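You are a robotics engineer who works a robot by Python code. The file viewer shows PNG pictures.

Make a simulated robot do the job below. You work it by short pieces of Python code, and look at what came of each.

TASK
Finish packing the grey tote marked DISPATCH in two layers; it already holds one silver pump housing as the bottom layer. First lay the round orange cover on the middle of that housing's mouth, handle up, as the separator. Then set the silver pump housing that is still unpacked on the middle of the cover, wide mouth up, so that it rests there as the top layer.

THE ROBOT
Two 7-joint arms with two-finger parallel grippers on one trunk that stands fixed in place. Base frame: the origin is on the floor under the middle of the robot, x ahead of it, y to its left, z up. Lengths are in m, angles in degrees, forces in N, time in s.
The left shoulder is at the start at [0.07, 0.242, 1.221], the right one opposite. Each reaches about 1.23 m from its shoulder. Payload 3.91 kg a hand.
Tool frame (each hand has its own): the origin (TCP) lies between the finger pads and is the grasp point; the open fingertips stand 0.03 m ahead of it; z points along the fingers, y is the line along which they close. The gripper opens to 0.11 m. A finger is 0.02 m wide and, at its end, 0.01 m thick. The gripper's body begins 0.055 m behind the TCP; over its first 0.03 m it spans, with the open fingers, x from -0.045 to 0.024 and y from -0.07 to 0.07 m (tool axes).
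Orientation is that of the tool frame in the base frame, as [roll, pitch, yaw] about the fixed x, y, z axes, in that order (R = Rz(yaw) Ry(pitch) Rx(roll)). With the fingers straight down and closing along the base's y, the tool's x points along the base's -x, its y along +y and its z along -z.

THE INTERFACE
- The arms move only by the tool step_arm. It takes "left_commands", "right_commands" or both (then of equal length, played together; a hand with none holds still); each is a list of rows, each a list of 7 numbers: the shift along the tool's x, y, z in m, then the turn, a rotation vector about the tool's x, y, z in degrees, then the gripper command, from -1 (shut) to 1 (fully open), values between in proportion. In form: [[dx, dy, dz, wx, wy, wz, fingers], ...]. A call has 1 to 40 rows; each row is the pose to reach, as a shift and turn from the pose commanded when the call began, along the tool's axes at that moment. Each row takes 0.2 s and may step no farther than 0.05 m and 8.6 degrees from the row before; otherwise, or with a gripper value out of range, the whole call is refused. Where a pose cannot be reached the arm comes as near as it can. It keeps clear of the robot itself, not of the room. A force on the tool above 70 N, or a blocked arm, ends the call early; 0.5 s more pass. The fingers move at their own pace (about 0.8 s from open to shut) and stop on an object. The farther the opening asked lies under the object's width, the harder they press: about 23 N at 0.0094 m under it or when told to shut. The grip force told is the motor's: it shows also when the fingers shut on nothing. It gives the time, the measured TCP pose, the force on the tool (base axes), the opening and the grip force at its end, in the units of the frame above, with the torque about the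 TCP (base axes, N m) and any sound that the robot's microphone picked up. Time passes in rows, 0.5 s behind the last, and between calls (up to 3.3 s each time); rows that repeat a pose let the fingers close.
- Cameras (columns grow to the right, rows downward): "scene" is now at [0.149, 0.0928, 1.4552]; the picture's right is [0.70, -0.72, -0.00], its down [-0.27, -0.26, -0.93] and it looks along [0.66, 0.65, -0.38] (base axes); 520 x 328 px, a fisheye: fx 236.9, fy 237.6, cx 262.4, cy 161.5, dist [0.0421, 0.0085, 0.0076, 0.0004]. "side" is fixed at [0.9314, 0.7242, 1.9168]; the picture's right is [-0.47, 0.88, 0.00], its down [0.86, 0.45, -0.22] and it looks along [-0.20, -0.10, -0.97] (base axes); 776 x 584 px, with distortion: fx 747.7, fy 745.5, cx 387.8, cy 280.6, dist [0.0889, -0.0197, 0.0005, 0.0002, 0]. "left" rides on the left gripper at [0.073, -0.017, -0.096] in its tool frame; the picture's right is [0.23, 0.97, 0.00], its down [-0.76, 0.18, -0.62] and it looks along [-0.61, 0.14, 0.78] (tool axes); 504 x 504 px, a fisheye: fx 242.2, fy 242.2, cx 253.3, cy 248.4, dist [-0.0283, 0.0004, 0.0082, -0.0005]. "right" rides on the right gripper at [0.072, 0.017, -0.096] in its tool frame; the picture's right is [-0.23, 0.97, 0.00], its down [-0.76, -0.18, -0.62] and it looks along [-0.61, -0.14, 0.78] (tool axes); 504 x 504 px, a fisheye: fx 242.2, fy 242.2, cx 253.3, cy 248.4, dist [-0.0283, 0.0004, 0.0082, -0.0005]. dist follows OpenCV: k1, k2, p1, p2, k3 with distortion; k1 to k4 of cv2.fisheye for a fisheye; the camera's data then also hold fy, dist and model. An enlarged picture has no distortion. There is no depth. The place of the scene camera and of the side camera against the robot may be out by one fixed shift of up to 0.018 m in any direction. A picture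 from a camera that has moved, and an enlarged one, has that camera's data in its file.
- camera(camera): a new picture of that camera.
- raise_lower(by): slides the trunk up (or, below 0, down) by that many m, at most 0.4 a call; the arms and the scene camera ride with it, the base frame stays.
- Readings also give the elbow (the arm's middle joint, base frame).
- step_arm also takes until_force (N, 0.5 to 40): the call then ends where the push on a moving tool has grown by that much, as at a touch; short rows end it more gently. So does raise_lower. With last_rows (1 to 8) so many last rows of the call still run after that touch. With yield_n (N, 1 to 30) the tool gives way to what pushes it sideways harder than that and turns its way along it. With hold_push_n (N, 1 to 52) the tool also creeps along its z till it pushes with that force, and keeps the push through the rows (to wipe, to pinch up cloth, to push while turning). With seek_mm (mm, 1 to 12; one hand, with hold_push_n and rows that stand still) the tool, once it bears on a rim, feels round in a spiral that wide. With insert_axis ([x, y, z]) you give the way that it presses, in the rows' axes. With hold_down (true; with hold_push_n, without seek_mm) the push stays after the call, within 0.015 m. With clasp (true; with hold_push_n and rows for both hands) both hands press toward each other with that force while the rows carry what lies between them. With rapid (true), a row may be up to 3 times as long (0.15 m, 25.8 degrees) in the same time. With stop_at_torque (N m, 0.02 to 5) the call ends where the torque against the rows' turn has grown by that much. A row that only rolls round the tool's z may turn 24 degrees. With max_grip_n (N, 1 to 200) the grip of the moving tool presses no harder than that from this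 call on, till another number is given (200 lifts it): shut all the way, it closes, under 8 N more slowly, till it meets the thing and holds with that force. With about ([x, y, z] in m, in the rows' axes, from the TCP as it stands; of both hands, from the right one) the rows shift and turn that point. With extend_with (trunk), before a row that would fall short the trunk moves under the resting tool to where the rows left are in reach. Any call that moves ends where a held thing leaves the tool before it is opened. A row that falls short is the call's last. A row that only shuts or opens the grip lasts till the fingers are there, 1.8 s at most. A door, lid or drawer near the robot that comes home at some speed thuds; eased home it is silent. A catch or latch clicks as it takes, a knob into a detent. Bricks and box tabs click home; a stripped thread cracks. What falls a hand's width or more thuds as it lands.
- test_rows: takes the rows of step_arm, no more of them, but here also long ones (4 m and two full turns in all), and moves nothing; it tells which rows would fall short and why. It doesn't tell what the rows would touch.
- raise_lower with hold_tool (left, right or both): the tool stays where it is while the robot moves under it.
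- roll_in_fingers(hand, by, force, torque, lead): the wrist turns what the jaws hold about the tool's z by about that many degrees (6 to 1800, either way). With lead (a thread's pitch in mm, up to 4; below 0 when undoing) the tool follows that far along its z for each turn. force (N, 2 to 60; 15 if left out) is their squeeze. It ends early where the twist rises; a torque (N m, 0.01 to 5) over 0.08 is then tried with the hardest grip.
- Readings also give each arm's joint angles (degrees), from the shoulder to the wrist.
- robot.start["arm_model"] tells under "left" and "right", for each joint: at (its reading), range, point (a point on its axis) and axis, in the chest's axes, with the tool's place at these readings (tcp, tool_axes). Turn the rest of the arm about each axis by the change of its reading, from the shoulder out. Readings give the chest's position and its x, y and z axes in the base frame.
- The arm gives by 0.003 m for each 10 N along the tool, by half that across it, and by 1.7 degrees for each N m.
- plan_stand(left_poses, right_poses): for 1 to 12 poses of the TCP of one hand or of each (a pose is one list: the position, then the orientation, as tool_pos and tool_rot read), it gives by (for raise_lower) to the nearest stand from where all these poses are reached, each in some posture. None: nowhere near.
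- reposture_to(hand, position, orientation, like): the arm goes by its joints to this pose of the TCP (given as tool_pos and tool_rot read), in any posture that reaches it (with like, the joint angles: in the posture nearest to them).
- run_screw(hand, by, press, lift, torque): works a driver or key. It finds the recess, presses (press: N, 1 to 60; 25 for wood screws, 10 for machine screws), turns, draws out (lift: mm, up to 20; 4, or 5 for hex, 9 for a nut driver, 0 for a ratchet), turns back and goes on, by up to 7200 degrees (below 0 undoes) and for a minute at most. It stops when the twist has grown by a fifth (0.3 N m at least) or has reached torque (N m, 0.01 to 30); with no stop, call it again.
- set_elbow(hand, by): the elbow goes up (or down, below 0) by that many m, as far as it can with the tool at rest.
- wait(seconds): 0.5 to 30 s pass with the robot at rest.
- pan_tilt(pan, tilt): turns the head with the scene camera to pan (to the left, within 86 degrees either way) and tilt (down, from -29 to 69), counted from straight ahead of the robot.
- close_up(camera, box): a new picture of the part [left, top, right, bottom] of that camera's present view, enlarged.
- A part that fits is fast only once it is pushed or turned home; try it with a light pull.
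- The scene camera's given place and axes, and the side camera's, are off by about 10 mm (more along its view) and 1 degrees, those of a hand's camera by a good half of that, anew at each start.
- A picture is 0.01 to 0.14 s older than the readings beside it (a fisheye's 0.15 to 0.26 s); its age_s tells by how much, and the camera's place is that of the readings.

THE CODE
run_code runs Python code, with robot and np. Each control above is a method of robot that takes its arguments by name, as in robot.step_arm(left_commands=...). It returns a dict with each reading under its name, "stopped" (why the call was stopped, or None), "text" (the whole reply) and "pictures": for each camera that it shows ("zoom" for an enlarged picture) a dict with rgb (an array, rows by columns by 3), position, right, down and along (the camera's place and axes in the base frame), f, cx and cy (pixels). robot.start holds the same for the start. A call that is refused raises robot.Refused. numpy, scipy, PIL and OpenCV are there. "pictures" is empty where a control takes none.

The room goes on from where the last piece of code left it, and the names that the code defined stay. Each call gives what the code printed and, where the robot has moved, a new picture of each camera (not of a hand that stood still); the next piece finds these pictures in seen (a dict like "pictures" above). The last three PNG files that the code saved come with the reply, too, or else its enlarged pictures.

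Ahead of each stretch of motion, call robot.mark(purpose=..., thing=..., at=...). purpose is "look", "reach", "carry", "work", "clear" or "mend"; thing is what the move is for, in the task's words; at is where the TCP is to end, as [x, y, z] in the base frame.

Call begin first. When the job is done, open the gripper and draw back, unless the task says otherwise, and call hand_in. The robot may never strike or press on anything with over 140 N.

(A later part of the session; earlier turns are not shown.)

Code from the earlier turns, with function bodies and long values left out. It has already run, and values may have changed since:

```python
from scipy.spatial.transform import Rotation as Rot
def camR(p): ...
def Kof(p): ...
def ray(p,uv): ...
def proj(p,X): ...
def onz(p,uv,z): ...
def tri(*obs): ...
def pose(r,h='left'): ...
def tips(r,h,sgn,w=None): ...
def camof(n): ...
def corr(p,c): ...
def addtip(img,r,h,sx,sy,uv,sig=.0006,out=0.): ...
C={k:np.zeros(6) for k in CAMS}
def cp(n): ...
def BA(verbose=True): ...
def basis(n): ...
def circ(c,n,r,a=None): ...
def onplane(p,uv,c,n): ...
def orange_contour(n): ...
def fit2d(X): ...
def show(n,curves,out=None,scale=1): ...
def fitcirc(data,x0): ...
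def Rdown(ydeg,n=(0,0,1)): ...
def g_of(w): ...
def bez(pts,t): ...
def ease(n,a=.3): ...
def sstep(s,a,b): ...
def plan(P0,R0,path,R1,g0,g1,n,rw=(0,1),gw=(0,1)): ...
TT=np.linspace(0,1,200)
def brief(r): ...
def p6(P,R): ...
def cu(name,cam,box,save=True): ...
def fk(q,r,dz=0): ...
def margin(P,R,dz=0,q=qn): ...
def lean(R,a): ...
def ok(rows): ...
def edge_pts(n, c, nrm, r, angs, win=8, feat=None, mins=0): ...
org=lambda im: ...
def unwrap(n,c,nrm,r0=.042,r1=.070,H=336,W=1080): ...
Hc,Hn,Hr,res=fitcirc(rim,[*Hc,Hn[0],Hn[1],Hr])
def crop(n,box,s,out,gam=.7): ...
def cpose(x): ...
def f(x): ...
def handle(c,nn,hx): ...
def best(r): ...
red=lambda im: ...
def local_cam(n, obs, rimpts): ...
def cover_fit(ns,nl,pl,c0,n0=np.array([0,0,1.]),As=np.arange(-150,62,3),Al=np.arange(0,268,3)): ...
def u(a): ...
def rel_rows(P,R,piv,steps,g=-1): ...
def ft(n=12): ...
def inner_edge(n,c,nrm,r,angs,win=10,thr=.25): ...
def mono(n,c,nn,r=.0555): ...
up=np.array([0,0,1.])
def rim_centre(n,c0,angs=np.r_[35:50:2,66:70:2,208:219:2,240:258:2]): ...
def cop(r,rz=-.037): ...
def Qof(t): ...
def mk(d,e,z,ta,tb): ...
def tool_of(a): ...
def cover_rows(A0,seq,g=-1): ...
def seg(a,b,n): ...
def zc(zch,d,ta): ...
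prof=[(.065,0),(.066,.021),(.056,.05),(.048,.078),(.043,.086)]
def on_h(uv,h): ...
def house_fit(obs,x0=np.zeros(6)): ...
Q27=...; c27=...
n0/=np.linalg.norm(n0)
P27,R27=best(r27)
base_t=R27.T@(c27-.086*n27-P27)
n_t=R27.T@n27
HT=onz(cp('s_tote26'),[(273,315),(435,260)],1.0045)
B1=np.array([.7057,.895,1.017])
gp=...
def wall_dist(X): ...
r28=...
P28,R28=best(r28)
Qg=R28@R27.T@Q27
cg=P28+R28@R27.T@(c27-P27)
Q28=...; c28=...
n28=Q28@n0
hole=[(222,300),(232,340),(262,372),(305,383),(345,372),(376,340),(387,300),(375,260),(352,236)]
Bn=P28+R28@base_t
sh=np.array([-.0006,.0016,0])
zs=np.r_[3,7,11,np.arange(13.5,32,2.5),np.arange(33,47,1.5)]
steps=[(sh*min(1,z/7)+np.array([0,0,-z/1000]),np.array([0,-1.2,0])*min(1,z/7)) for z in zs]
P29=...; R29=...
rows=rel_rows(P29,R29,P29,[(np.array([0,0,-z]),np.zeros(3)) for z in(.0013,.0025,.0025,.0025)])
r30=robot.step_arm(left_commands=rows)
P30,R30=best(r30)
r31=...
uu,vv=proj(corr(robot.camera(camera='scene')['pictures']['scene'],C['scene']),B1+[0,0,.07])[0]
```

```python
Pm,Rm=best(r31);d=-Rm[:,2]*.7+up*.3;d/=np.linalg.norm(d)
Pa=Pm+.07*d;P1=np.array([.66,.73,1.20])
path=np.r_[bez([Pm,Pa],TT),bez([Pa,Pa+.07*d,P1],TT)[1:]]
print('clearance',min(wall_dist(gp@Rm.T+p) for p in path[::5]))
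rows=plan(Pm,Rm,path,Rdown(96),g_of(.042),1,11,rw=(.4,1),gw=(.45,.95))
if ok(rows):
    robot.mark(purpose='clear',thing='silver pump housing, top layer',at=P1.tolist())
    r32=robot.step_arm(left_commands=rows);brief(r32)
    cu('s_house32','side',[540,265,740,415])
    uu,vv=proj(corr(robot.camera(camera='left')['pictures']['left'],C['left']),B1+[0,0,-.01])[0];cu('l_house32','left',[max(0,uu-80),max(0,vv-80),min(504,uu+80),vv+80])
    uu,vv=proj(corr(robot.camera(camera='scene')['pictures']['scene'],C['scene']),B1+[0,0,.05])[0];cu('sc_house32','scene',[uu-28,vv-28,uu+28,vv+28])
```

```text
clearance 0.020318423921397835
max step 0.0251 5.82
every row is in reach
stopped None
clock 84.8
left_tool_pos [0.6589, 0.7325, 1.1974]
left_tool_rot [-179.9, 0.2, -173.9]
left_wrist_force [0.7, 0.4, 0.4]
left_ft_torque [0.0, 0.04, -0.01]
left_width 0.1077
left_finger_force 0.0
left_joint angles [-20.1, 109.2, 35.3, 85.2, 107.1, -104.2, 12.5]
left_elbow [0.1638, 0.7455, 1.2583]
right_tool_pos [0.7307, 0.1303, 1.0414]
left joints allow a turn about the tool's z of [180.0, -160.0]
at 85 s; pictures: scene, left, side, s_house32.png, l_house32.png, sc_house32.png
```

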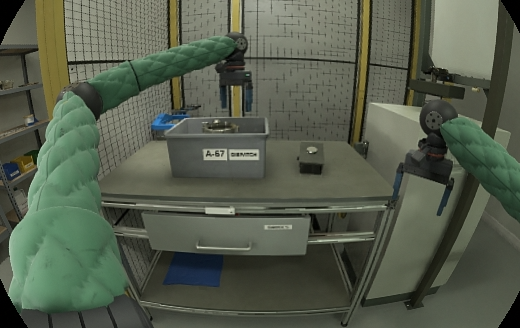

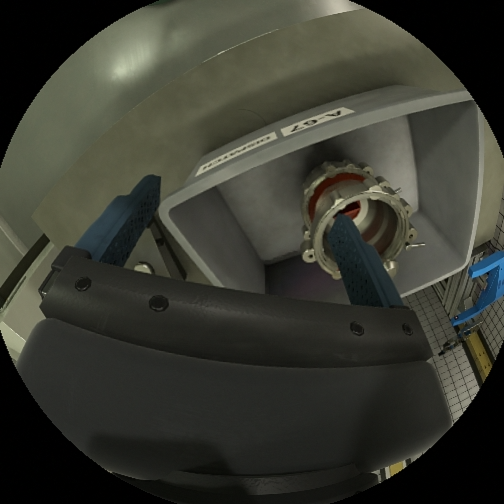

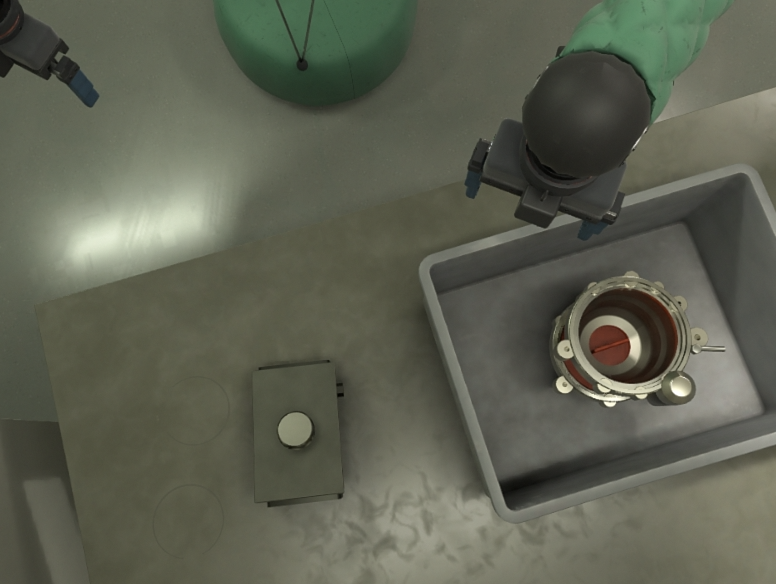

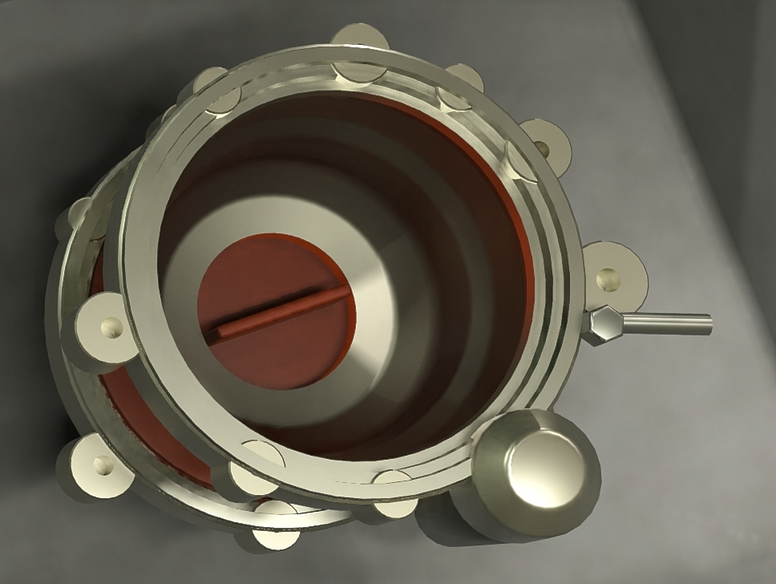

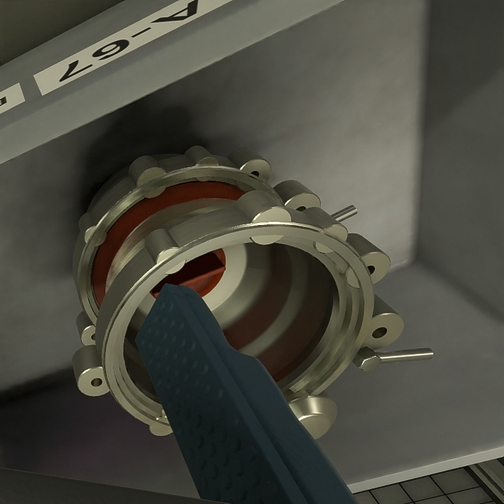

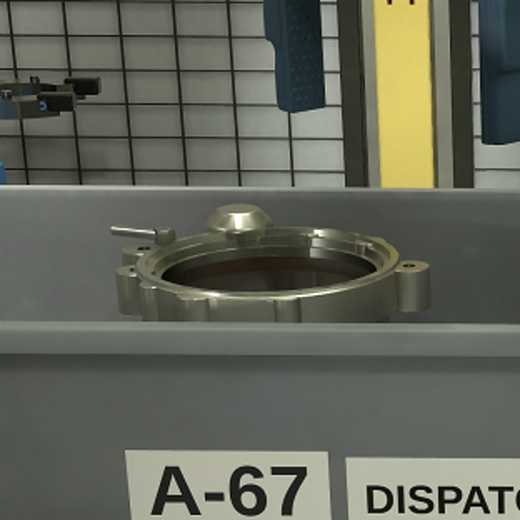

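```python
c32,Q32=house_fit({'s_house32':{'lug':(111,327),'lug2':(609,280),'hex':(607,323),'pin':(711,324),'cap':(548,466),'hole':(276.5,311)},
 'sc_house32':{'cap':(239,209),'pin':(112,231)}},np.r_[c28-Hc-[0,0,.035],Rot.from_matrix(Q28).as_rotvec()])
n32=Q32@n0;print('base',c32-.086*n32,'tilt',np.degrees(np.arccos(n32[2])),n32,'cover centre',[.706,.895,.9845])
```

```text
[ 1.9 -1.5 -2.1 -1.4 -1.4 -1.4 -1.9  0.   1.5  3.8  2.2  0.2 -1.  -0.1  1.5 -0.9]
base [0.7056 0.8941 0.9881] tilt 2.2049285579246245 [-0.0354 -0.015   0.9993] cover centre [0.706, 0.895, 0.9845]
at 85 s; pictures: none, as the robot has not moved
```

Request:
hand_in()

```text
Handed in.
```

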